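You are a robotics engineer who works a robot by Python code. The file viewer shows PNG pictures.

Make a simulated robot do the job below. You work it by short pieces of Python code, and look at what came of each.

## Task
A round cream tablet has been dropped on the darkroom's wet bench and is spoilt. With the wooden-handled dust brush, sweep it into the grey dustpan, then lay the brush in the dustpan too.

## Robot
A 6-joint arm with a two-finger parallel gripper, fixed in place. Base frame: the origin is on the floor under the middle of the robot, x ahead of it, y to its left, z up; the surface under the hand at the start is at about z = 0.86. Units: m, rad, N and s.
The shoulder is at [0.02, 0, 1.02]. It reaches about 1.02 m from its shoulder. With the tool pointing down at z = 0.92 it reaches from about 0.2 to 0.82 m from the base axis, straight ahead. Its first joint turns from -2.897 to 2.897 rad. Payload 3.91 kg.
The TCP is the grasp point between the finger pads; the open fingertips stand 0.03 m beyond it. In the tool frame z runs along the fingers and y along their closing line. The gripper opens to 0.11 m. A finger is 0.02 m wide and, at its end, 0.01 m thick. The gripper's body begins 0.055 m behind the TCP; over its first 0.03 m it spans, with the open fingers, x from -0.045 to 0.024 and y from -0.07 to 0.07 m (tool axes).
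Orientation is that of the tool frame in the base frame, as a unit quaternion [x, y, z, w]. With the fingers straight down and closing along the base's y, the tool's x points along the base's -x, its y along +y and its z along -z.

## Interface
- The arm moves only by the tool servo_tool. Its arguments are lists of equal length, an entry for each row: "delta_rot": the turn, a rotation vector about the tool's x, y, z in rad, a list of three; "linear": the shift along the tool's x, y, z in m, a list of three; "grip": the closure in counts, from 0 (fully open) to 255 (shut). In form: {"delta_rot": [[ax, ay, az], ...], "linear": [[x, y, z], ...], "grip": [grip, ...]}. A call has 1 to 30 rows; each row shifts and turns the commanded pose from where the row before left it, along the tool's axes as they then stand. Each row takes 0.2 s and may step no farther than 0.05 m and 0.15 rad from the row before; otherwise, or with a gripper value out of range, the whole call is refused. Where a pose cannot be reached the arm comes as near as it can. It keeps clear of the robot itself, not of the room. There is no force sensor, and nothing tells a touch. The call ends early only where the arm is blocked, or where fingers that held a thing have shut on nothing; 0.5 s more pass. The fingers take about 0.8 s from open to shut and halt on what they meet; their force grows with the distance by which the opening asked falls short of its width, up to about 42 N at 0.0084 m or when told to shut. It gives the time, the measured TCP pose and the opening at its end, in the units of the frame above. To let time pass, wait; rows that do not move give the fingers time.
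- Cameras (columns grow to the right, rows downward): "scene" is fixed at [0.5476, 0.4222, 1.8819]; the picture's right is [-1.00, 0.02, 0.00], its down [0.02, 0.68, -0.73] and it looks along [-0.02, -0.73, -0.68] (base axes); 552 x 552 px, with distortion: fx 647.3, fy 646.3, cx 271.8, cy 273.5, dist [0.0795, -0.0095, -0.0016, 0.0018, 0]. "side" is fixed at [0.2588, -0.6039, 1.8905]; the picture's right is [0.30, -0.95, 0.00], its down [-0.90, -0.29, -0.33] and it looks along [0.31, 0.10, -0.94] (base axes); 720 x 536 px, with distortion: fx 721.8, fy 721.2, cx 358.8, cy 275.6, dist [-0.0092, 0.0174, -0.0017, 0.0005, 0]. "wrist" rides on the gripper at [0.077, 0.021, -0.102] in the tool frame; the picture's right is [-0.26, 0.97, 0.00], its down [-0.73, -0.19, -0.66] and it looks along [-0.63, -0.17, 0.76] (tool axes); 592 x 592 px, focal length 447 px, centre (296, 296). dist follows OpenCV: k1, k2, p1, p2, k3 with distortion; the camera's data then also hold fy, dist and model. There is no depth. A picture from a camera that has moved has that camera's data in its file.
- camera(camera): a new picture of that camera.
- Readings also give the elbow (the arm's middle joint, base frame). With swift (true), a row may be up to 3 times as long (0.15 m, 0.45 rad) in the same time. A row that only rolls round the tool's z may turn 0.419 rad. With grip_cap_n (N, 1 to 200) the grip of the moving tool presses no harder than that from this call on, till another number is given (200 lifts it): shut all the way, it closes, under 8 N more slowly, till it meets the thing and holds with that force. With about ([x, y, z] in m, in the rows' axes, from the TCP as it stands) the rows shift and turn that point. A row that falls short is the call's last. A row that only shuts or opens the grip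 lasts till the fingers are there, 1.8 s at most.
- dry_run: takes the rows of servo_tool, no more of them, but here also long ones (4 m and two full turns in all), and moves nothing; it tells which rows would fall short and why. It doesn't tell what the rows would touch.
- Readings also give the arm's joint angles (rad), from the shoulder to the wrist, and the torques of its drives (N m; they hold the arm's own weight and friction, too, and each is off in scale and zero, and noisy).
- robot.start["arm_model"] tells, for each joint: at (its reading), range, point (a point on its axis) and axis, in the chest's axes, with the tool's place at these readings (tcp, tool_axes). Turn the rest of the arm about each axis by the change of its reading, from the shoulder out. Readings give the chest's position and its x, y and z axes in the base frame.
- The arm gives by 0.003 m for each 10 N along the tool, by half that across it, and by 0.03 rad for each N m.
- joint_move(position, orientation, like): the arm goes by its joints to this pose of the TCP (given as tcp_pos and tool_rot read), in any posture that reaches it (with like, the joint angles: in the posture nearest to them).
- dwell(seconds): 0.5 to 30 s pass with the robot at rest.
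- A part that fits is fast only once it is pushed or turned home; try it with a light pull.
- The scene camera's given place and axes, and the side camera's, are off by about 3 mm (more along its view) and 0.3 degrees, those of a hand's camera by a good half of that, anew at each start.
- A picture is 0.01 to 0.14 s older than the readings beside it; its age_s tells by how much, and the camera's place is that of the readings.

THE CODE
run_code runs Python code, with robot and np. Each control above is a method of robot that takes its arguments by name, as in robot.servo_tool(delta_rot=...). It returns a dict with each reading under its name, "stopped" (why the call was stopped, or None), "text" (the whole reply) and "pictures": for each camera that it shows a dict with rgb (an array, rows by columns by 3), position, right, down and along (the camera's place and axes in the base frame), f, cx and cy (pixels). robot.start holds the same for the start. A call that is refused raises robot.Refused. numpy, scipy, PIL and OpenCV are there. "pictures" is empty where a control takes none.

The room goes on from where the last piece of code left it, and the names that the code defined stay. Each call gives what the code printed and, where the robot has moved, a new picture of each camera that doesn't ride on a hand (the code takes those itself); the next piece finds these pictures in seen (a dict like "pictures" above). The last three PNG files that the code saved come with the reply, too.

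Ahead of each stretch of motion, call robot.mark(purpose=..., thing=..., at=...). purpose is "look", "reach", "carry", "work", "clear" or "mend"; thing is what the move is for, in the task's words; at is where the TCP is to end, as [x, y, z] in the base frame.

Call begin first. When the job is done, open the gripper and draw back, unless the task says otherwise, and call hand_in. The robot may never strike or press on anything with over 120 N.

Request:
begin()

```text
The code runs in /workdir/runs/start0.
time: 0.0
tcp_pos: [0.1536, -0.4244, 1.1274]
tool_rot: [0.001, 1.0, 0.0, 0.0]
finger_gap: 0.11
joint angles: [1.265, 0.208, 0.0, 1.553, 0.0, 1.381, -1.265]
joint torques: [1.37, -13.09, -1.15, -9.75, -0.37, 0.16, 0.03]
elbow: [0.0355, -0.0535, 1.4386]
chest position: [-0.0005, -0.0005, 1.02]
chest axes: [[1.0, 0.0, 0.0], [0.0, 1.0, 0.0], [0.0, 0.0, 1.0]]
at 0 s; pictures: scene, side
```

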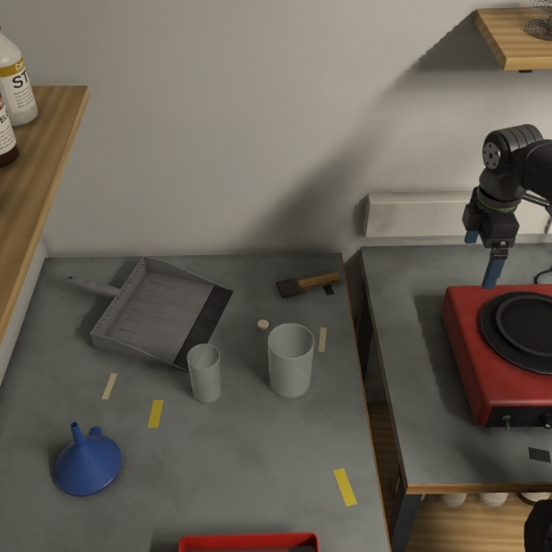

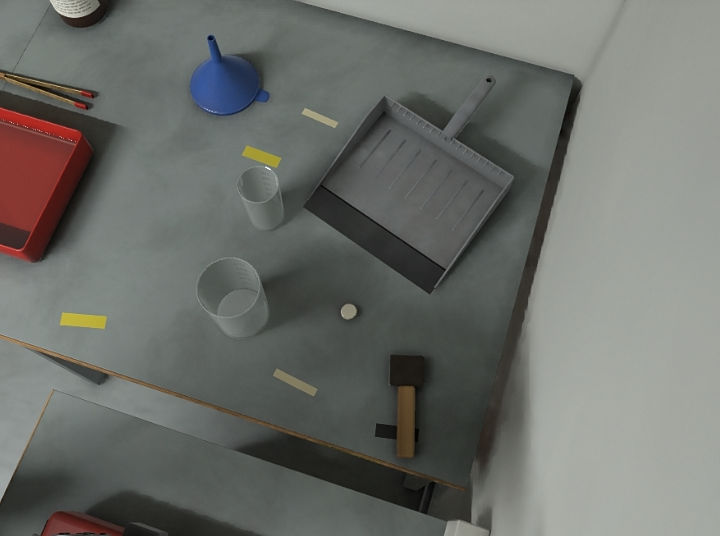

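```python
import cv2
from PIL import Image
s=robot.start
print(s.keys())
print(s['text'])
print(s['arm_model'])
for k,p in s['pictures'].items():
    print(k,{a:b for a,b in p.items() if a!='rgb'})
def crop(p,box,sc,name):
    im=Image.fromarray(p['rgb']).crop(box); im=im.resize((im.width*sc,im.height*sc),Image.BICUBIC); im.save(name)
crop(s['pictures']['side'],(300,280,480,480),5,'a.png')
crop(s['pictures']['scene'],(230,240,370,350),7,'b.png')
w=robot.camera(camera='wrist')
print(w.keys())
Image.fromarray(w['pictures']['wrist']['rgb']).save('c.png')
```

```text
dict_keys(['stopped', 'text', 'time', 'tcp_pos', 'tool_rot', 'finger_gap', 'joint angles', 'joint torques', 'elbow', 'chest position', 'chest axes', 'pictures', 'arm_model'])
time: 0.0
tcp_pos: [0.1536, -0.4244, 1.1274]
tool_rot: [0.001, 1.0, 0.0, 0.0]
finger_gap: 0.11
joint angles: [1.265, 0.208, 0.0, 1.553, 0.0, 1.381, -1.265]
joint torques: [1.37, -13.09, -1.15, -9.75, -0.37, 0.16, 0.03]
elbow: [0.0355, -0.0535, 1.4386]
chest position: [-0.0005, -0.0005, 1.02]
chest axes: [[1.0, 0.0, 0.0], [0.0, 1.0, 0.0], [0.0, 0.0, 1.0]]
{'at': [1.26606, 0.207, 0.0, 1.55352, -0.00017, 1.38108, -1.26606], 'range': [[-2.86234, 2.86234], [-1.46608, 2.05949], [0.0, 0.0], [0.03491, 2.6529], [-2.86234, 2.86234], [-2.00713, 2.00713], [-3.00197, 3.00197]], 'point': [[0.02, 0.0, -0.17], [0.02, 0.0, 0.0], [0.0278, -0.0247, 0.1233], [0.0371, -0.0544, 0.4172], [0.0731, -0.1689, 0.3636], [0.1532, -0.4237, 0.3123], [0.1532, -0.4237, 0.2423]], 'axis': [[0.0, 0.0, -1.0], [0.9539, 0.3, 0.0], [0.0, 0.0, 0.0], [0.9539, 0.3, 0.0], [0.2946, -0.9368, -0.1886], [0.9539, 0.3, -0.0001], [-0.0001, -0.0001, -1.0]], 'slides': [False, False, False, False, False, False, False], 'tcp': [0.1532, -0.4237, 0.1073], 'tool_axes': [[-1.0, 0.0001, 0.0001], [0.0001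, 1.0, -0.0001], [-0.0001, -0.0001, -1.0]]}
scene {'position': array([0.5476, 0.4222, 1.8819]), 'right': array([-0.9997,  0.0237,  0.    ]), 'down': array([ 0.0161,  0.6814, -0.7318]), 'along': array([-0.0173, -0.7315, -0.6816]), 'f': 647.3, 'cx': 271.8, 'cy': 273.5, 'fy': 646.3, 'dist': array([ 0.0795, -0.0095, -0.0016,  0.0018,  0.    ]), 'model': 'radial', 'age_s': 0.056}
wrist {'position': array([ 0.0761, -0.4028,  1.2299]), 'right': array([ 0.2583,  0.9661, -0.0016]), 'down': array([ 0.729 , -0.1938,  0.6564]), 'along': array([ 0.6338, -0.1707, -0.7544]), 'f': 447.1, 'cx': 296.0, 'cy': 296.0, 'age_s': 0.039}
side {'position': array([ 0.2588, -0.6039,  1.8905]), 'right': array([ 0.304 , -0.9527,  0.    ]), 'down': array([-0.9001, -0.2872, -0.3277]), 'along': array([ 0.3122,  0.0996, -0.9448]), 'f': 721.8, 'cx': 358.8, 'cy': 275.6, 'fy': 721.2, 'dist': array([-0.0092,  0.0174, -0.0017,  0.0005,  0.    ]), 'model': 'radial', 'age_s': 0.094}
dict_keys(['stopped', 'text', 'taken', 'pictures'])
at 0 s; pictures: a.png, b.png, c.png
```

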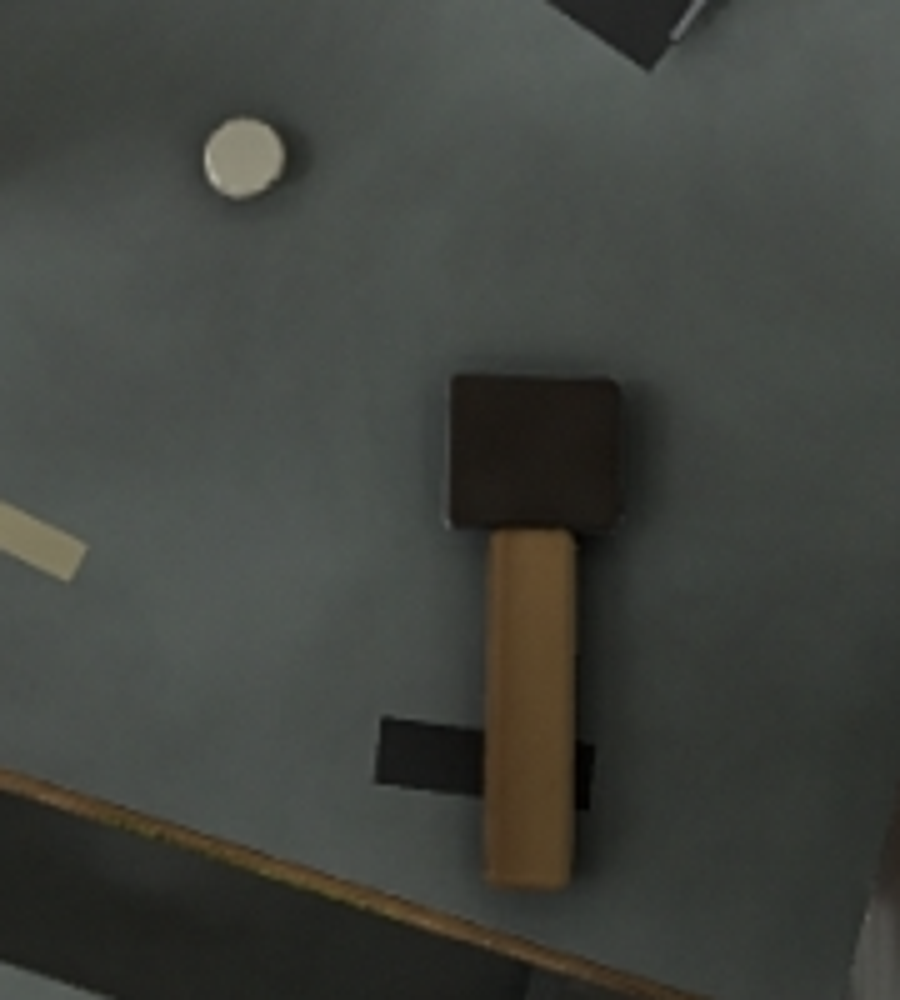

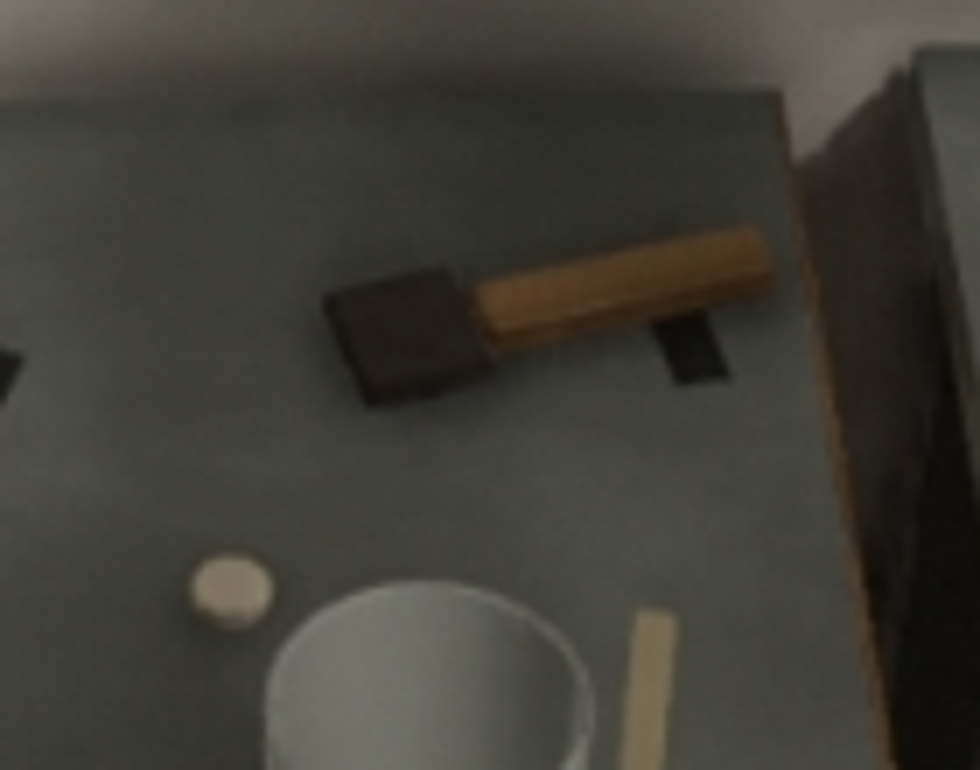

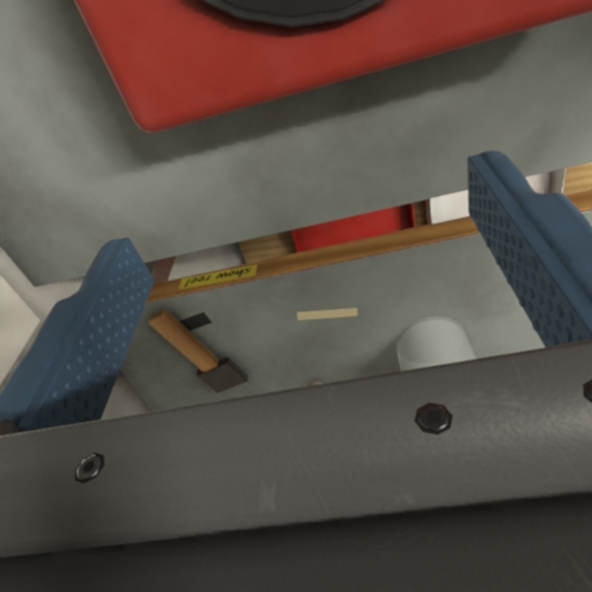

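```python
P0=s['pictures']
def Kd(p):
    K=np.array([[p['f'],0,p['cx']],[0,p.get('fy',p['f']),p['cy']],[0,0,1.]]); d=np.array(p.get('dist',np.zeros(5)),float); return K,d
def Rm(p): return np.array([p['right'],p['down'],p['along']])
def ray(p,uv):
    K,d=Kd(p); n=cv2.undistortPoints(np.array([[uv]],float),K,d)[0,0]
    v=Rm(p).T@np.array([n[0],n[1],1]); return np.array(p['position']),v/np.linalg.norm(v)
def proj(p,X):
    K,d=Kd(p); X=np.atleast_2d(X).astype(float); c=(X-p['position'])@Rm(p).T
    return cv2.projectPoints(c,np.zeros(3),np.zeros(3),K,d)[0][:,0]
def onz(p,uv,z):
    o,v=ray(p,uv); return o+v*(z-o[2])/v[2]
def tri(*obs):
    A=np.zeros((3,3));b=np.zeros(3)
    rs=[ray(p,uv) for p,uv in obs]
    for o,v in rs:
        M=np.eye(3)-np.outer(v,v);A+=M;b+=M@o
    X=np.linalg.solve(A,b)
    return X,[round(float(np.linalg.norm(np.cross(X-o,v))),4) for o,v in rs]
np.set_printoptions(precision=4,suppress=True)
def cropg(p,box,sc,name,gam=0.7):
    a=(255*(p['rgb']/255.)**gam).astype(np.uint8)
    im=Image.fromarray(a).crop(box); im=im.resize((im.width*sc,im.height*sc),Image.BICUBIC); im.save(name)
sd=lambda x,y:(300+(x+.5)/5-.5,280+(y+.5)/5-.5)
sn=lambda x,y:(230+(x+.5)/7-.5,240+(y+.5)/7-.5)
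S,C,W=P0['side'],P0['scene'],P0['wrist']
print('tablet',tri((S,sd(246,156)),(C,sn(232,585))))
print('head far +y',tri((S,sd(453,376)),(C,sn(366,388))))
print('head far -y',tri((S,sd(618,380)),(C,sn(326,295))))
print('head near -y',tri((S,sd(617,527)),(C,sn(447,268))))
print('head near +y',tri((S,sd(452,524)),(C,sn(492,358))))
print('handle end -y',tri((S,sd(571,887)),(C,sn(755,228))))
print('black tape',tri((S,sd(380,716)),(C,sn(678,385))),tri((S,sd(375,783)),(C,sn(730,380))))
print('pan lip -y',tri((S,sd(651,71)),(C,sn(22,354))))
print('tape',tri((S,sd(88,547)),(C,sn(638,610))),tri((S,sd(71,582)),(C,sn(678,612))))
cropg(S,(290,60,540,310),4,'a.png')
cropg(C,(50,240,250,410),5,'b.png')
cropg(W,(130,280,380,410),4,'c.png')
```

```text
tablet (array([ 0.5411, -0.5007,  0.8778]), [0.004, 0.004])
head far +y (array([ 0.4969, -0.5779,  0.8828]), [0.0054, 0.0054])
head far -y (array([ 0.5093, -0.6228,  0.8809]), [0.0041, 0.0041])
head near -y (array([ 0.4693, -0.6344,  0.8807]), [0.0049, 0.0049])
head near +y (array([ 0.4564, -0.5901,  0.8831]), [0.0058, 0.0058])
handle end -y (array([ 0.3694, -0.6496,  0.8826]), [0.0042, 0.0042])
black tape (array([ 0.3991, -0.5863,  0.8744]), [0.0045, 0.0045]) (array([ 0.3817, -0.5905,  0.8719]), [0.0049, 0.0049])
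pan lip -y (array([ 0.6055, -0.6066,  0.8717]), [0.0052, 0.0052])
tape (array([ 0.4192, -0.4932,  0.8722]), [0.0042, 0.0042]) (array([ 0.4078, -0.4918,  0.8728]), [0.0037, 0.0037])
at 0 s; pictures: a.png, b.png, c.png
```

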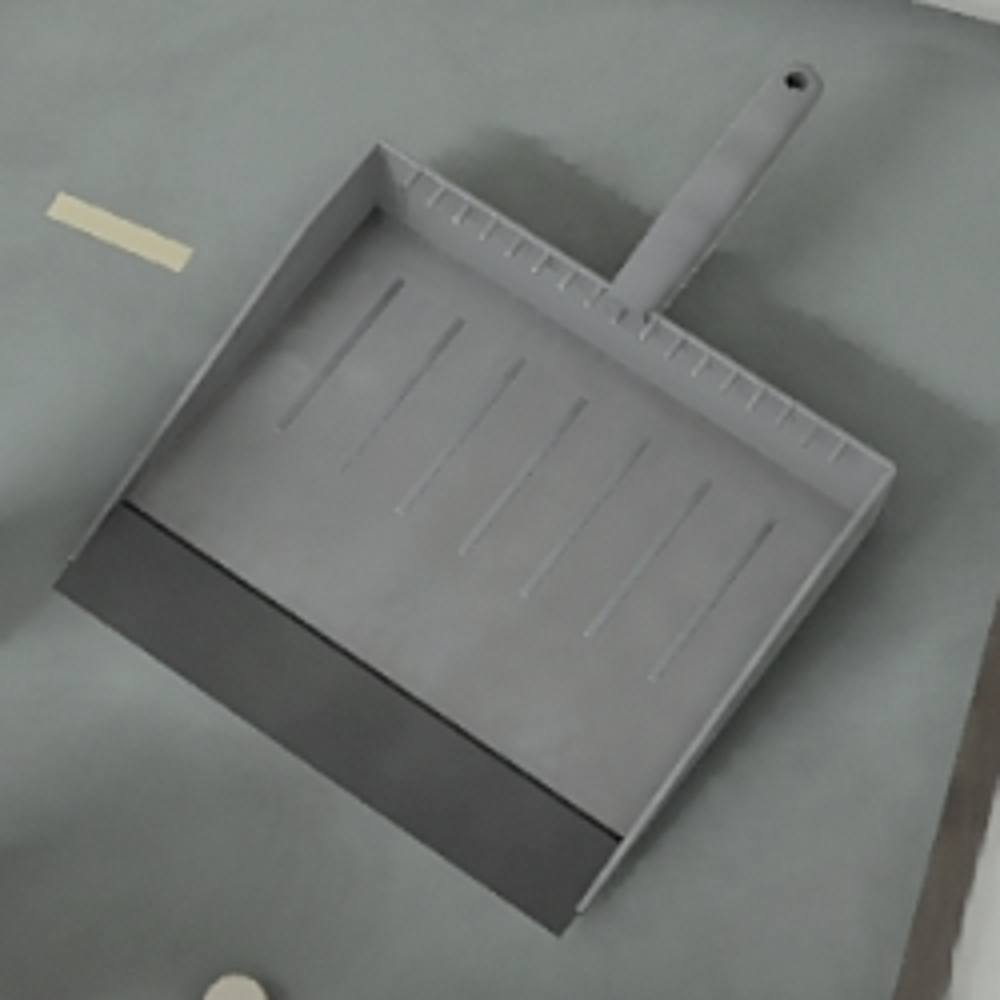

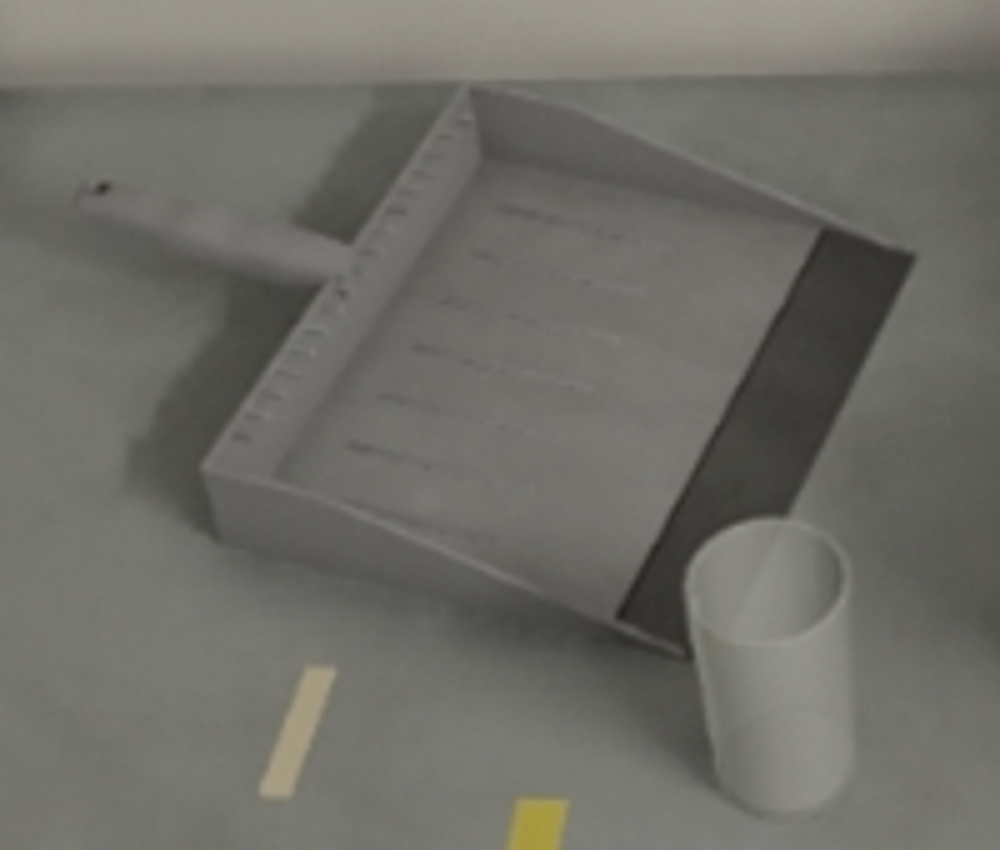

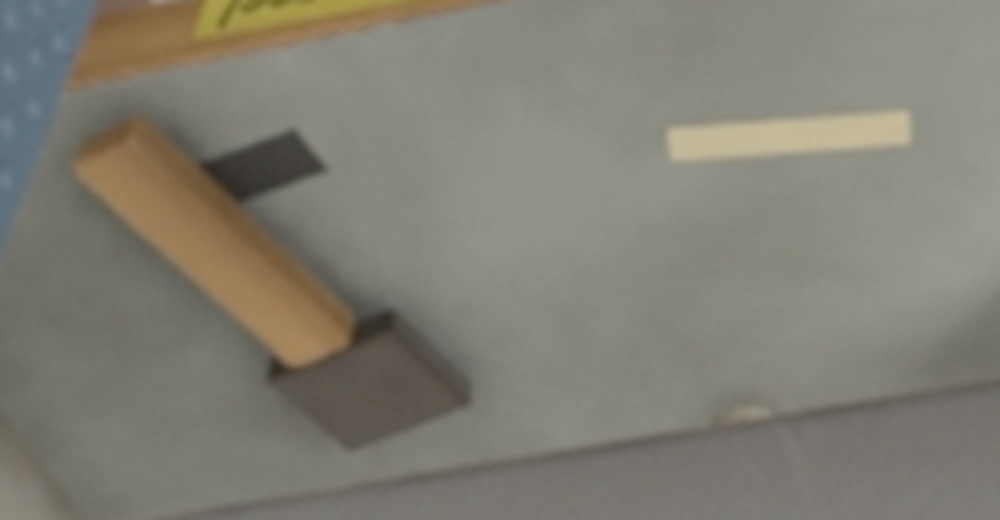

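```python
cropg(S,(40,130,340,410),3,'a.png')
cropg(C,(90,310,370,520),4,'b.png')
cropg(S,(360,340,450,470),8,'c.png',0.5)
```

```text
at 0 s; pictures: a.png, b.png, c.png
```

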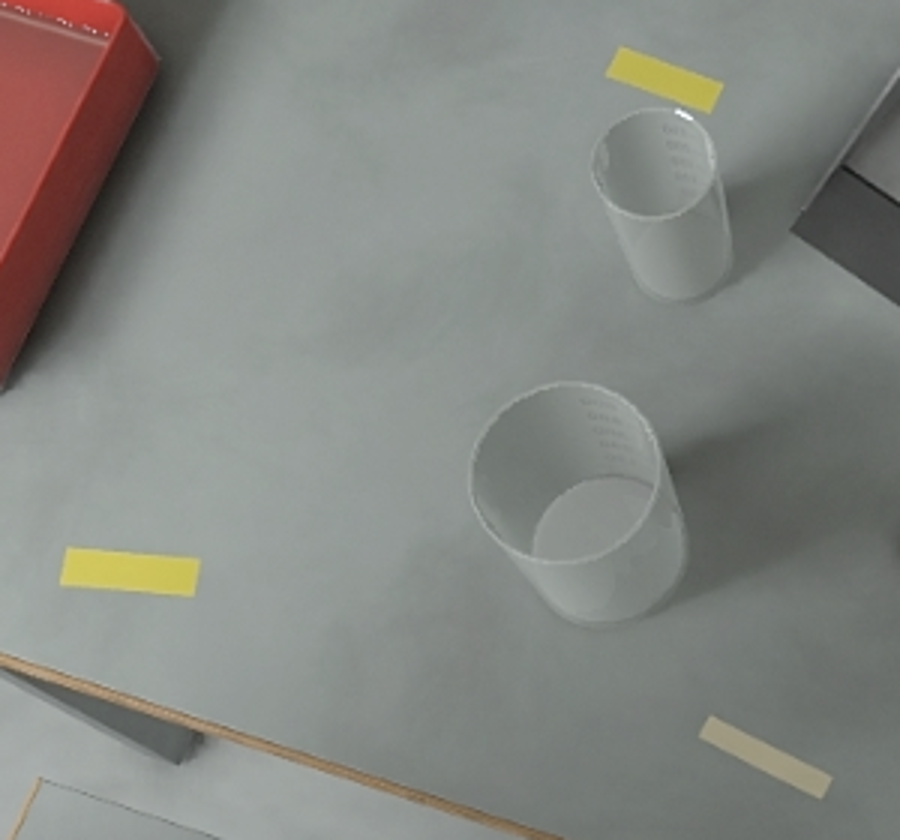

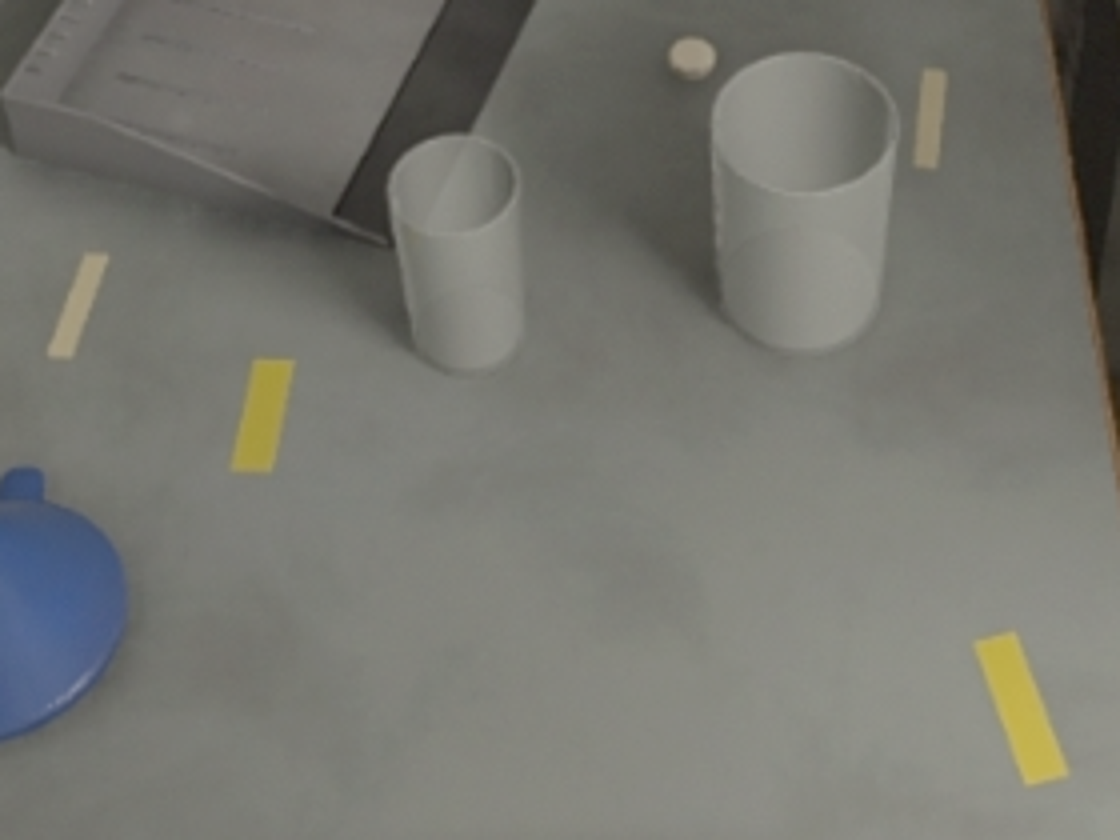

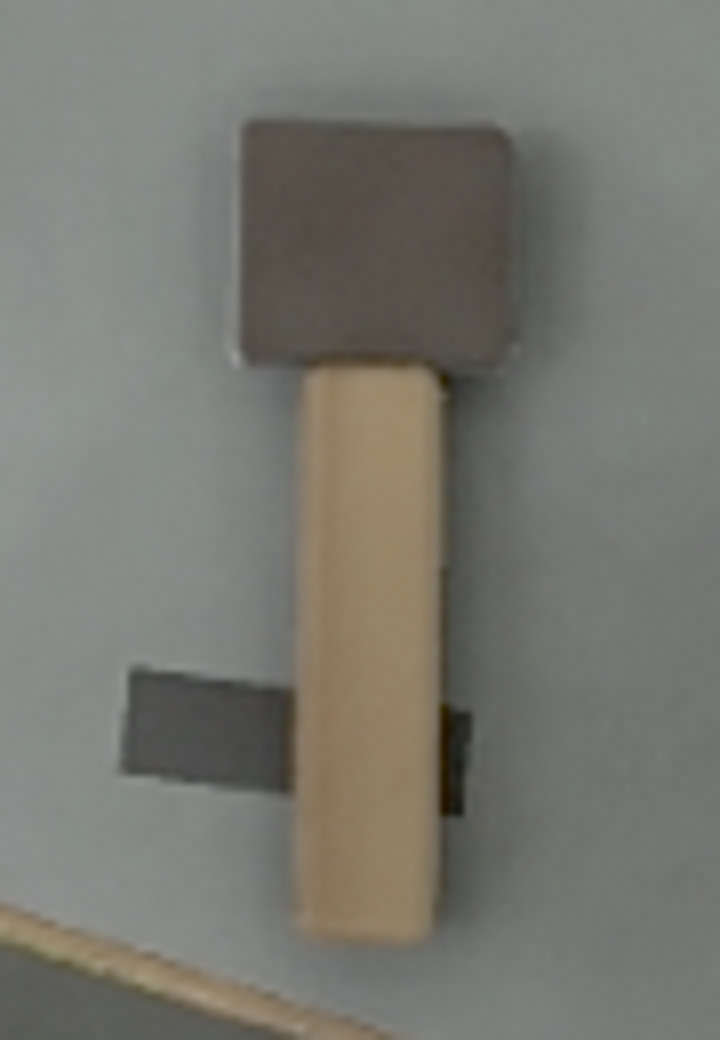

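```python
from scipy.optimize import least_squares
from scipy.spatial.transform import Rotation as Rot, Slerp
def mk(x0,y0,sc): return lambda x,y:(x0+(x+.5)/sc-.5,y0+(y+.5)/sc-.5)
s3=mk(40,130,3); c4=mk(90,310,4); s8=mk(360,340,8); s4=mk(290,60,4); c5=mk(50,240,5); w4=mk(130,280,4)
# (on the table?, observations)
pts={
'y1a':(1,{'S':s3(67,547),'C':c4(1026,785)}),
'y1b':(1,{'S':s3(200,559),'C':c4(974,641)}),
'y1c':(1,{'S':s3(194,597),'C':c4(1015,632)}),
'y1d':(1,{'S':s3(60,585),'C':c4(1069,775)}),
'y2a':(1,{'S':s3(620,46),'C':c4(231,470)}),
'y2b':(1,{'S':s3(723,84),'C':c4(255,359)}),
'y2c':(1,{'S':s3(711,114),'C':c4(295,360)}),
'y2d':(1,{'S':s3(606,75),'C':c4(272,471)}),
't1a':(1,{'S':s3(710,715),'C':c4(914,167),'W':w4(911,144)}),
't1b':(1,{'S':s3(833,778),'C':c4(923,68),'W':w4(671,163)}),
't1c':(1,{'S':s3(822,800),'C':c4(947,70),'W':w4(667,128)}),
't1d':(1,{'S':s3(698,736),'C':c4(937,169),'W':w4(909,110)}),
't2a':(1,{'S':s4(60,192),'C':c5(259,796)}),
't2b':(1,{'S':s4(194,249),'C':c5(307,667)}),
't2c':(1,{'S':s4(181,273),'C':c5(337,668)}),
't2d':(1,{'S':s4(47,215),'C':c5(290,798)}),
'ka':(1,{'S':s8(131,667),'C':sn(678,385),'W':w4(327,169)}),
'kb':(1,{'S':s8(120,773),'C':sn(731,380),'W':w4(296,129)}),
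'lipR':(1,{'S':s4(560,937),'C':c5(917,255)}),
'backR':(0,{'S':s4(895,467),'C':c5(467,86)}),
'backL':(0,{'S':s4(381,143),'C':c5(202,468)}),
'hole':(0,{'S':s4(796,78),'C':c5(101,188)}),
'crestR':(0,{'S':s4(621,838),'C':c5(824,230)}),
'crestL':(0,{'S':s4(124,501),'C':c5(616,616)}),
'floorR':(0,{'S':s4(850,513),'C':c5(482,159)}),
'tablet':(0,{'S':sd(246,156),'C':sn(232,585)}),
'h1':(0,{'S':s8(245,120),'C':sn(366,388),'W':w4(470,403)}),
'h2':(0,{'S':s8(510,128),'C':sn(326,295),'W':w4(352,450)}),
'h3':(0,{'S':s8(508,366),'C':sn(447,268),'W':w4(270,381)}),
'h4':(0,{'S':s8(243,360),'C':sn(492,358),'W':w4(392,333)}),
}
cams={'S':S,'C':C,'W':W}
def adj(p,x):
    q=dict(p); R=Rot.from_rotvec(x[3:]).as_matrix()
    q['position']=p['position']+x[:3]
    for k in('right','down','along'): q[k]=R@p[k]
    return q
names=list(pts)
X0=np.array([tri(*[(cams[c],uv) for c,uv in pts[n][1].items()])[0] for n in names])
def res(x):
    cs={c:adj(cams[c],x[6*i:6*i+6]) for i,c in enumerate(cams)}
    zt=x[18]; X=x[19:].reshape(-1,3); r=[]
    for i,c in enumerate(cams):
        k=0.55 if c=='W' else 1
        r+=list(x[6*i:6*i+3]/(0.003*k))+list(x[6*i+3:6*i+6]/(0.0052*k))
    for n,Xi in zip(names,X):
        for c,uv in pts[n][1].items(): r+=list((proj(cs[c],Xi)[0]-uv)/(0.4 if pts[n][0] else 0.8))
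        if pts[n][0]: r.append((Xi[2]-zt)/0.0003)
    return np.array(r)
o=least_squares(res,np.r_[np.zeros(18),0.87,X0.ravel()],x_scale=0.003)
print(o.cost,o.x[:18].reshape(3,6),o.x[18])
cov=np.linalg.inv(o.jac.T@o.jac); print('sd z',np.sqrt(cov[18,18]))
for n,X in zip(names,o.x[19:].reshape(-1,3)): print(n,X)
S1,C1,W1=[adj(cams[c],o.x[6*i:6*i+6]) for i,c in enumerate(cams)]
```

```text
12.47374974672087 [[ 0.0004 -0.0004  0.0007  0.0003  0.0012  0.0009]
 [-0.0022 -0.0005  0.0012  0.0044 -0.0004 -0.0068]
 [ 0.0005  0.0003 -0.0006  0.0005  0.      0.0004]] 0.8672424622257381
sd z 0.0028245182010724554
y1a [ 0.4079 -0.0957  0.8673]
y1b [ 0.4224 -0.1607  0.8673]
y1c [ 0.404  -0.1653  0.8672]
y1d [ 0.3894 -0.1002  0.8672]
y2a [ 0.752  -0.2568  0.8672]
y2b [ 0.7474 -0.3171  0.8673]
y2c [ 0.7287 -0.3167  0.8672]
y2d [ 0.7334 -0.2558  0.8672]
t1a [ 0.4261 -0.4255  0.8673]
t1b [ 0.4156 -0.4919  0.8674]
t1c [ 0.4034 -0.4899  0.8672]
t1d [ 0.4142 -0.4238  0.8671]
t2a [ 0.8455 -0.3229  0.8672]
t2b [ 0.8369 -0.3835  0.8672]
t2c [ 0.8249 -0.3821  0.8673]
t2d [ 0.8337 -0.3215  0.8672]
ka [ 0.3942 -0.5863  0.8673]
kb [ 0.3769 -0.589   0.8672]
lipR [ 0.6008 -0.6052  0.8673]
backR [ 0.8021 -0.674   0.9132]
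backL [ 0.8796 -0.4483  0.9121]
hole [ 0.9456 -0.5961  0.9283]
crestR [ 0.6425 -0.616   0.8744]
crestL [ 0.7162 -0.3952  0.8788]
floorR [ 0.7985 -0.6649  0.8761]
tablet [ 0.5371 -0.4993  0.8746]
h1 [ 0.4923 -0.5769  0.8773]
h2 [ 0.5051 -0.6217  0.8769]
h3 [ 0.4646 -0.6329  0.8777]
h4 [ 0.4516 -0.588   0.8793]
at 0 s; pictures: none, as the robot has not moved
```

```python
zt=0.866
print('bench corner',onz(C1,sn(780,92),zt),onz(S1,(467,489),zt),onz(S1,(574,75),zt))
print('wall base',[onz(S1,uv,0) for uv in[(535,272),(487,450),(575,110)]])
print('big beaker',tri((S1,s3(566,472)),(C1,c4(805,123))),onz(S1,s3(606,552),zt))
print('small beaker',tri((S1,s3(654,163)),(C1,c4(454,184))),onz(S1,s3(678,250),zt))
print('lipL',onz(S1,s4(53,586),zt),'lipR',onz(S1,s4(560,937),zt))
print('other bench corner',onz(C1,(361,247),0.86))
cropg(C,(340,110,552,320),5,'a.png',0.55)
cropg(S,(380,400,560,536),5,'b.png',0.6)
cropg(C,(265,260,355,310),11,'c.png',0.5)
```

```text
bench corner [ 0.3466 -0.7271  0.866 ] [ 0.3475 -0.7305  0.866 ] [ 1.0413 -0.7288  0.866 ]
wall base [array([ 1.0404, -0.8669,  0.    ]), array([ 0.5307, -0.8609,  0.    ]), array([ 1.5819, -0.863 ,  0.    ])]
big beaker (array([ 0.488 , -0.3502,  0.9898]), [0.0004, 0.0004]) [ 0.4871 -0.3491  0.866 ]
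small beaker (array([ 0.6466, -0.3307,  0.976 ]), [0.0001, 0.0001]) [ 0.6504 -0.327   0.866 ]
lipL [ 0.679  -0.3781  0.866 ] lipR [ 0.6012 -0.605   0.866 ]
other bench corner [ 0.2952 -0.7531  0.86  ]
at 0 s; pictures: a.png, b.png, c.png
```

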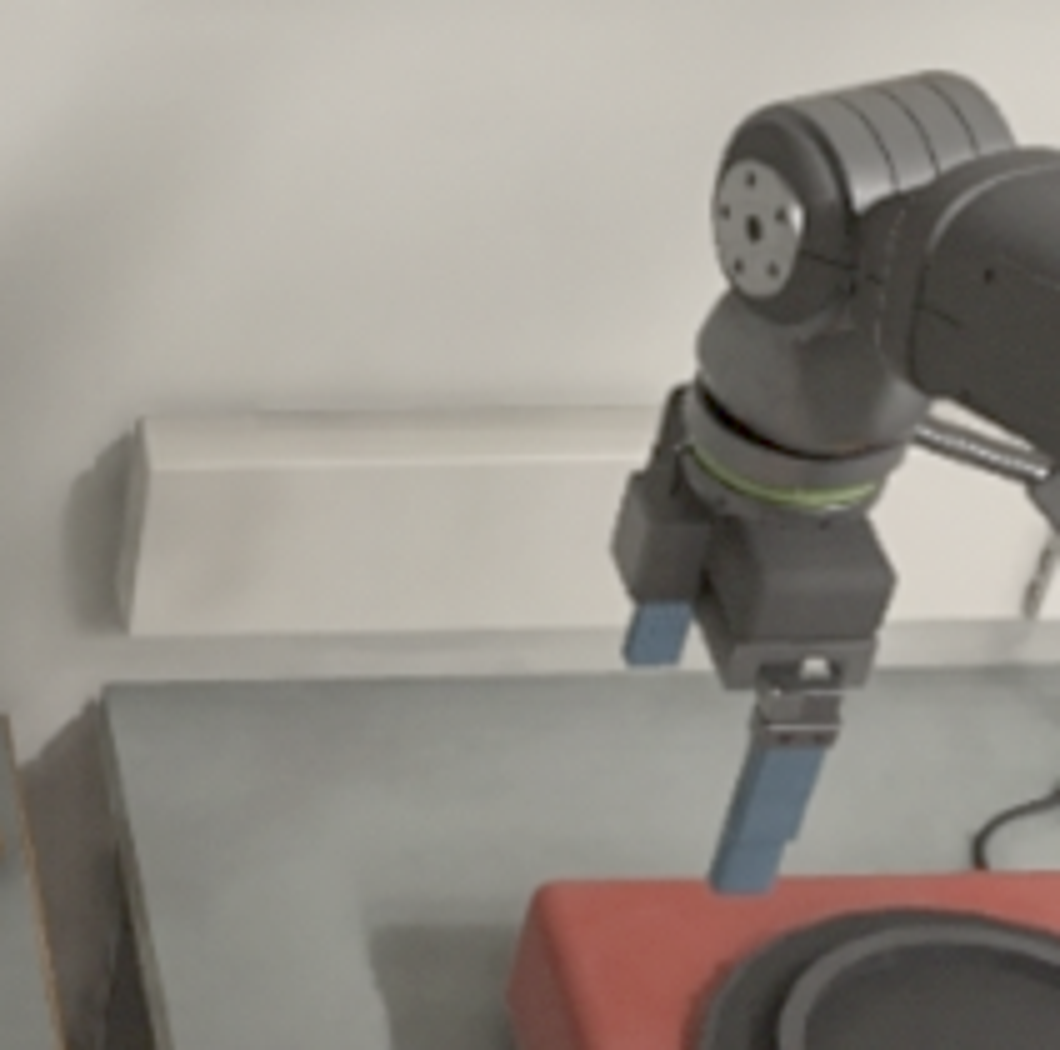

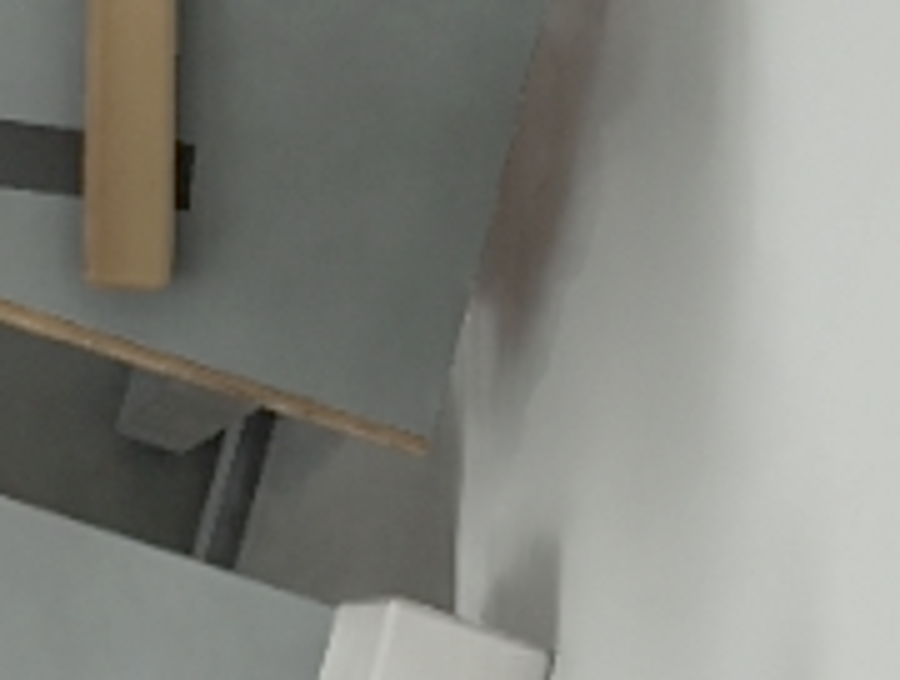

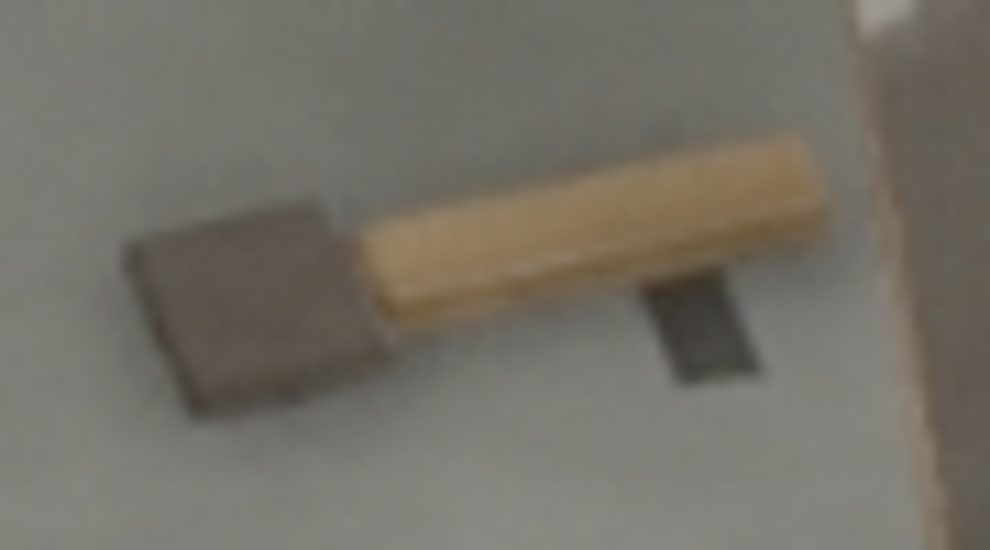

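```python
print('duct',tri((S1,(457.6,519.6)),(C1,(369.6,203.6))))
a5=mk(340,110,5)
for X,uv in [((0.1636,-0.3594,1.0974),(712,892)),((0.1436,-0.3594,1.0974),(770,892)),((0.1636,-0.4794,1.0974),(630,665)),((0.1436,-0.4794,1.0974),(680,663))]:
    print(proj(C1,X),proj(C,X),a5(*uv))
he=onz(S1,s8(366,943),0.880); hs=onz(S1,s8(373,366),0.880); tip=onz(S1,s8(378,124),0.878)
print(he,hs,tip,np.linalg.norm(hs-he),np.linalg.norm(tip-he),np.degrees(np.arctan2(*(tip-he)[[1,0]])))
print('width',np.linalg.norm(onz(S1,s8(299,600),0.878)-onz(S1,s8(441,600),0.878)))
def toolR(yaw,tilt):
    # heading yaw; fingers lean forward (along the heading) by tilt; degrees
    y,t=np.radians([yaw,tilt]); f=np.array([np.cos(y),np.sin(y),0]); l=np.array([-np.sin(y),np.cos(y),0])
    z=f*np.sin(t)+np.array([0,0,-1.])*np.cos(t)
    return Rot.from_matrix(np.c_[np.cross(l,z),l,z])
cur={'p':np.array(s['tcp_pos']),'R':Rot.from_quat(s['tool_rot'])}
def rows(poses,grips):
    p,R=cur['p'],cur['R']; dr=[];li=[]
    for q,Q in poses:
        li.append(R.inv().apply(q-p).tolist()); dr.append((R.inv()*Q).as_rotvec().tolist()); p,R=q,Q
    if np.isscalar(grips): grips=[grips]*len(poses)
    return dict(delta_rot=dr,linear=li,grip=[int(g) for g in grips])
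def go(poses,grips,**k):
    r=robot.servo_tool(**rows(poses,grips),**k)
    cur['p']=np.array(r['tcp_pos']);cur['R']=Rot.from_quat(r['tool_rot'])
    print(r['text']); print('err',cur['p']-poses[-1][0],(poses[-1][1].inv()*cur['R']).as_rotvec())
    return r
for al in (30,35,40):
    seq=[(np.array([0.38,-0.634,0.97]),toolR(16,al)),(np.array([0.40,-0.628,0.90]),toolR(16,al)),(np.array([0.42,-0.5,0.94]),toolR(0,al-25)),(np.array([0.64,-0.52,0.945]),toolR(-19,al-25)),(np.array([0.745,-0.485,0.94]),toolR(-19,al)),(np.array([0.745,-0.485,0.903]),toolR(-19,al))]
    print(al,robot.dry_run(**rows(seq,0))['text'])
```

```text
duct (array([ 0.2979, -0.7096,  1.0231]), [0.0003, 0.0003])
[[481.6233 290.9143]] [[486.4374 294.0999]] (482.0, 288.0)
[[493.4711 290.6659]] [[498.3428 293.9125]] (493.6, 288.0)
[[464.1823 245.1437]] [[468.972  248.2009]] (465.6, 242.6)
[[475.135  244.8919]] [[479.9699 248.0012]] (475.6, 242.2)
[ 0.3608 -0.6378  0.88  ] [ 0.4563 -0.6107  0.88  ] [ 0.4988 -0.5992  0.878 ] 0.09926365894712816 0.14329871961383 15.64545458625038
width 0.02473425512714319
30 every row is in reach
35 every row is in reach
40 every row is in reach
at 0 s; pictures: scene, side
```

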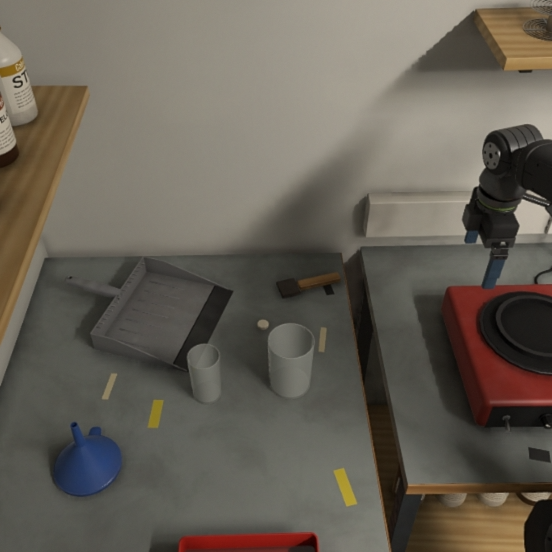

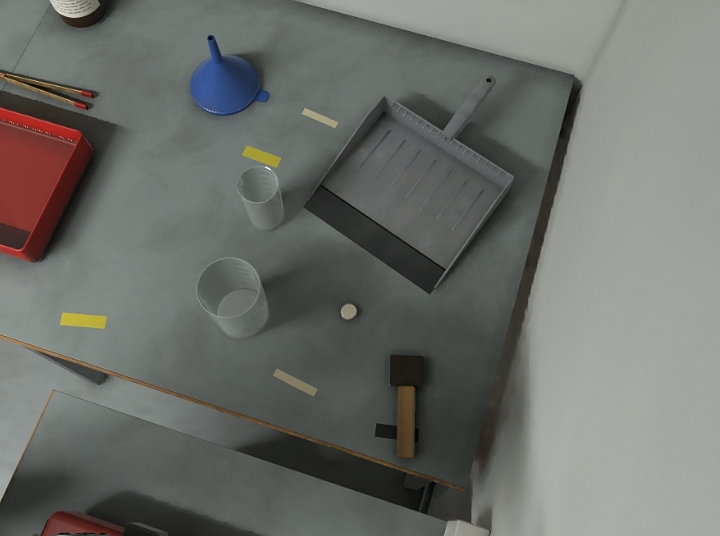

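```python
known=[('C',(0.1536,-0.3604,1.0974),a5(741,892)),('C',(0.1536,-0.4794,1.0974),a5(653,664))]
def res2(x):
    r=list(res(x)); cs={c:adj(cams[c],x[6*i:6*i+6]) for i,c in enumerate(cams)}
    for c,X,uv in known: r+=list((proj(cs[c],X)[0]-uv)/0.7)
    return np.array(r)
o=least_squares(res2,o.x,x_scale=0.003)
print(o.cost,o.x[:18].reshape(3,6),o.x[18])
cov=np.linalg.inv(o.jac.T@o.jac); print('sd z',np.sqrt(cov[18,18]))
for n,X in zip(names,o.x[19:].reshape(-1,3)):
    if not pts[n][0]: print(n,X)
S1,C1,W1=[adj(cams[c],o.x[6*i:6*i+6]) for i,c in enumerate(cams)]
zt=o.x[18]
print('duct front',tri((S1,(457.6,519.6)),(C1,(369.6,203.6))),'back',tri((S1,(489.2,530)),(C1,a5(143,418))))
he=onz(S1,s8(366,943),zt+.014); hs=onz(S1,s8(373,366),zt+.014); tip=onz(S1,s8(378,124),zt+.012)
print(he,hs,tip,np.degrees(np.arctan2(*(tip-he)[[1,0]])))
for al in (26,28,30,32):
  for x in (0.75,0.76,0.77,0.78):
    seq=[(np.array([0.64,-0.52,0.945]),toolR(-19,al-25)),(np.array([x,-0.49,0.94]),toolR(-22,al)),(np.array([x,-0.49,0.898]),toolR(-22,al))]
    print(al,x,robot.dry_run(**rows(seq,0))['text'][:150])
```

```text
14.762228231875218 [[ 0.0012  0.0005 -0.0003  0.0002  0.0015 -0.0005]
 [-0.0016  0.0018  0.      0.0048 -0.002  -0.0077]
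 [ 0.0005  0.001  -0.0019  0.0021  0.0015  0.0007]] 0.8635349265715864
sd z 0.002143112247292181
backR [ 0.8038 -0.6741  0.9096]
backL [ 0.8817 -0.448   0.9087]
hole [ 0.9477 -0.5962  0.9249]
crestR [ 0.644  -0.6157  0.8706]
crestL [ 0.718  -0.3945  0.8752]
floorR [ 0.8003 -0.6649  0.8724]
tablet [ 0.5384 -0.4986  0.8707]
h1 [ 0.4935 -0.5762  0.8736]
h2 [ 0.5063 -0.6212  0.8732]
h3 [ 0.4656 -0.6324  0.874 ]
h4 [ 0.4526 -0.5874  0.8756]
duct front (array([ 0.2984, -0.7091,  1.0191]), [0.0003, 0.0003]) back (array([ 0.2974, -0.7459,  1.0204]), [0.0013, 0.0013])
[ 0.3614 -0.6372  0.8775] [ 0.4571 -0.6102  0.8775] [ 0.4996 -0.5987  0.8755] 15.569717308587538
26 0.75 every row is in reach
26 0.76 every row is in reach
26 0.77 every row is in reach
26 0.78 would fall short: row 2 (row 2: joint 3 at its end (1 is at the shoulder); short by 0.014 m and 0.035 rad; another posture of the arm reaches the last
28 0.75 every row is in reach
28 0.76 every row is in reach
28 0.77 every row is in reach
28 0.78 every row is in reach
30 0.75 every row is in reach
30 0.76 every row is in reach
30 0.77 every row is in reach
30 0.78 every row is in reach
32 0.75 every row is in reach
32 0.76 every row is in reach
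32 0.77 every row is in reach
32 0.78 every row is in reach
at 0 s; pictures: scene, side
```

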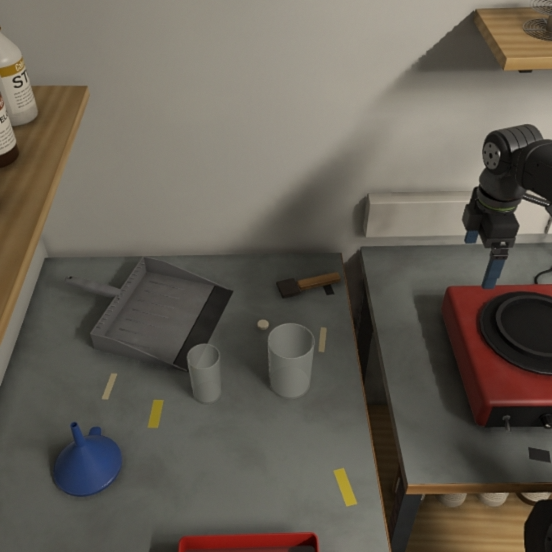

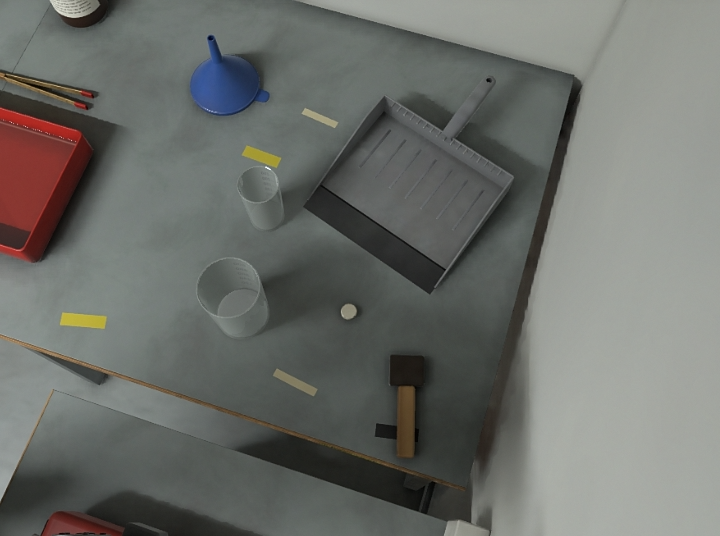

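```python
def ease(n): 
    t=np.arange(1,n+1)/n; return t*t*(3-2*t)
def line(p1,R1,n,p0=None,R0=None,e=True):
    p0=cur['p'] if p0 is None else p0; R0=cur['R'] if R0 is None else R0
    sl=Slerp([0,1],Rot.concatenate([R0,R1])); ts=ease(n) if e else np.arange(1,n+1)/n
    return [(p0+(np.array(p1)-p0)*t,sl(min(t,1))) for t in ts]
AL=30; YAW=15.6
pre=np.array([0.396,-0.6265,0.962])
robot.mark(purpose='reach',thing='wooden-handled dust brush',at=[0.408,-0.624,0.897])
r=go(line(pre,toolR(YAW,AL),13),116)
W2=robot.camera(camera='wrist')['pictures']['wrist']
cropg(W2,(0,0,592,592),2,'a.png',0.8)
print({a:b for a,b in W2.items() if a!='rgb'})
T2=(cur['p'].copy(),cur['R'])
```

```text
time: 3.1
tcp_pos: [0.3974, -0.6228, 0.9621]
tool_rot: [-0.133, 0.957, 0.035, 0.257]
finger_gap: 0.0602
joint angles: [1.166, 0.981, 0.0, 0.869, 0.546, 1.265, -1.604]
joint torques: [1.67, -30.21, -1.17, -9.17, 0.36, 0.15, -0.01]
elbow: [0.1487, -0.3028, 1.2796]
joints allow a turn about the tool's z of: [4.538, -1.396]
chest position: [-0.0005, -0.0005, 1.02]
chest axes: [[1.0, 0.0, 0.0], [0.0, 1.0, 0.0], [0.0, 0.0, 1.0]]
err [0.0014 0.0037 0.0001] [-0.0006 -0.0009 -0.0038]
{'position': array([ 0.2779, -0.6358,  1.0124]), 'right': array([-0.0495,  0.9907,  0.1268]), 'down': array([ 0.3432, -0.1024,  0.9337]), 'along': array([ 0.938 ,  0.0897, -0.335 ]), 'f': 447.1, 'cx': 296.0, 'cy': 296.0, 'age_s': 0.037}
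at 3 s; pictures: scene, side, a.png
```

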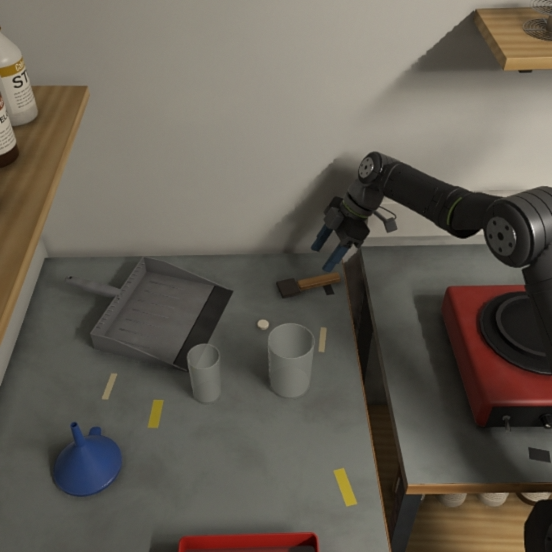

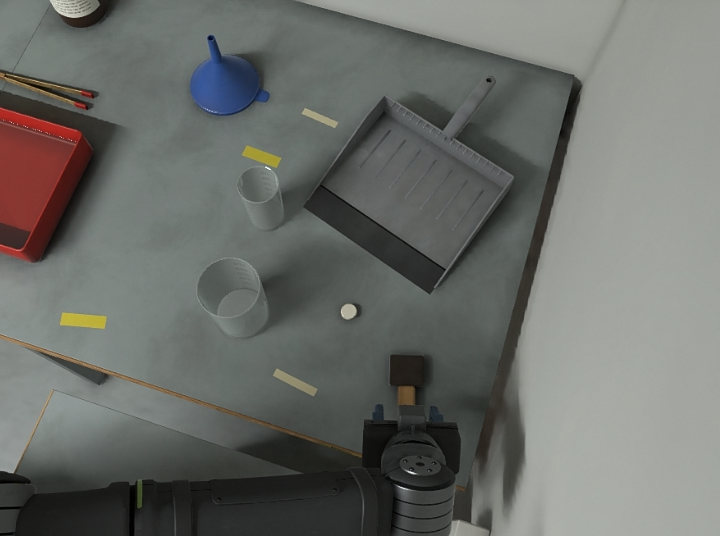

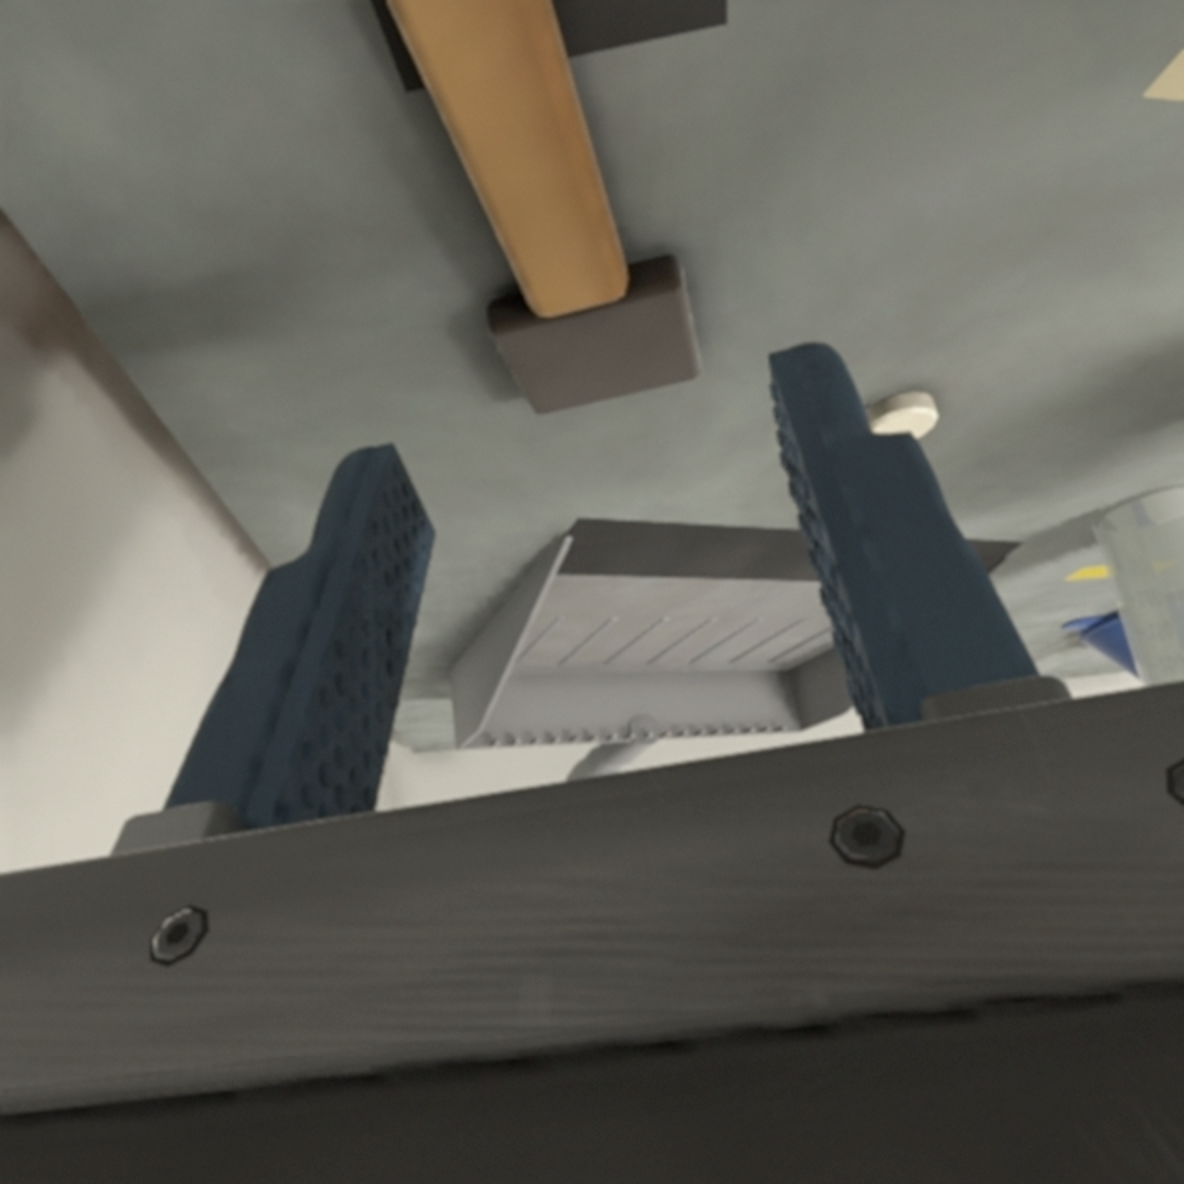

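```python
S2,C2=seen['side'],seen['scene']
# test conventions
p0=np.array(s['tcp_pos']);R0=Rot.from_quat(s['tool_rot'])
sv=dict(cur); cur.update(p=p0,R=R0); rw=rows(line(pre,toolR(YAW,AL),13),116); cur.update(sv)
for f in (0,0.5,1):
    p,R=p0.copy(),R0
    for d,l in zip(rw['delta_rot'],rw['linear']):
        p=p+(R*Rot.from_rotvec(np.array(d)*f)).apply(l); R=R*Rot.from_rotvec(d)
    print(f,p-pre)
for Wp,(p,R) in ((W,(p0,R0)),(W2,T2)):
    print(R.inv().apply(Wp['position']-p),R.inv().apply(Wp['along']))
cropg(W2,(170,0,400,230),5,'a.png',0.7)
cropg(W2,(200,160,592,400),3,'b.png',0.7)
a=Image.fromarray((255*(S2['rgb']/255.)**.5).astype(np.uint8)).crop((355,380,470,440)).resize((1150,600),Image.BICUBIC)
b=Image.fromarray((255*(C2['rgb']/255.)**.5).astype(np.uint8)).crop((280,220,395,280)).resize((1150,600),Image.BICUBIC)
Image.fromarray(np.vstack([a,b])).save('c.png')
print(robot.camera(camera='wrist')['text'])
```

```text
0 [0. 0. 0.]
0.5 [0.0064 0.0036 0.0052]
1 [0.0125 0.0072 0.0106]
[ 0.0775  0.0214 -0.1025] [-0.6341 -0.1694  0.7544]
[ 0.0774  0.02   -0.1029] [-0.6345 -0.1687  0.7544]
taken
at 3 s; pictures: a.png, b.png, c.png
```

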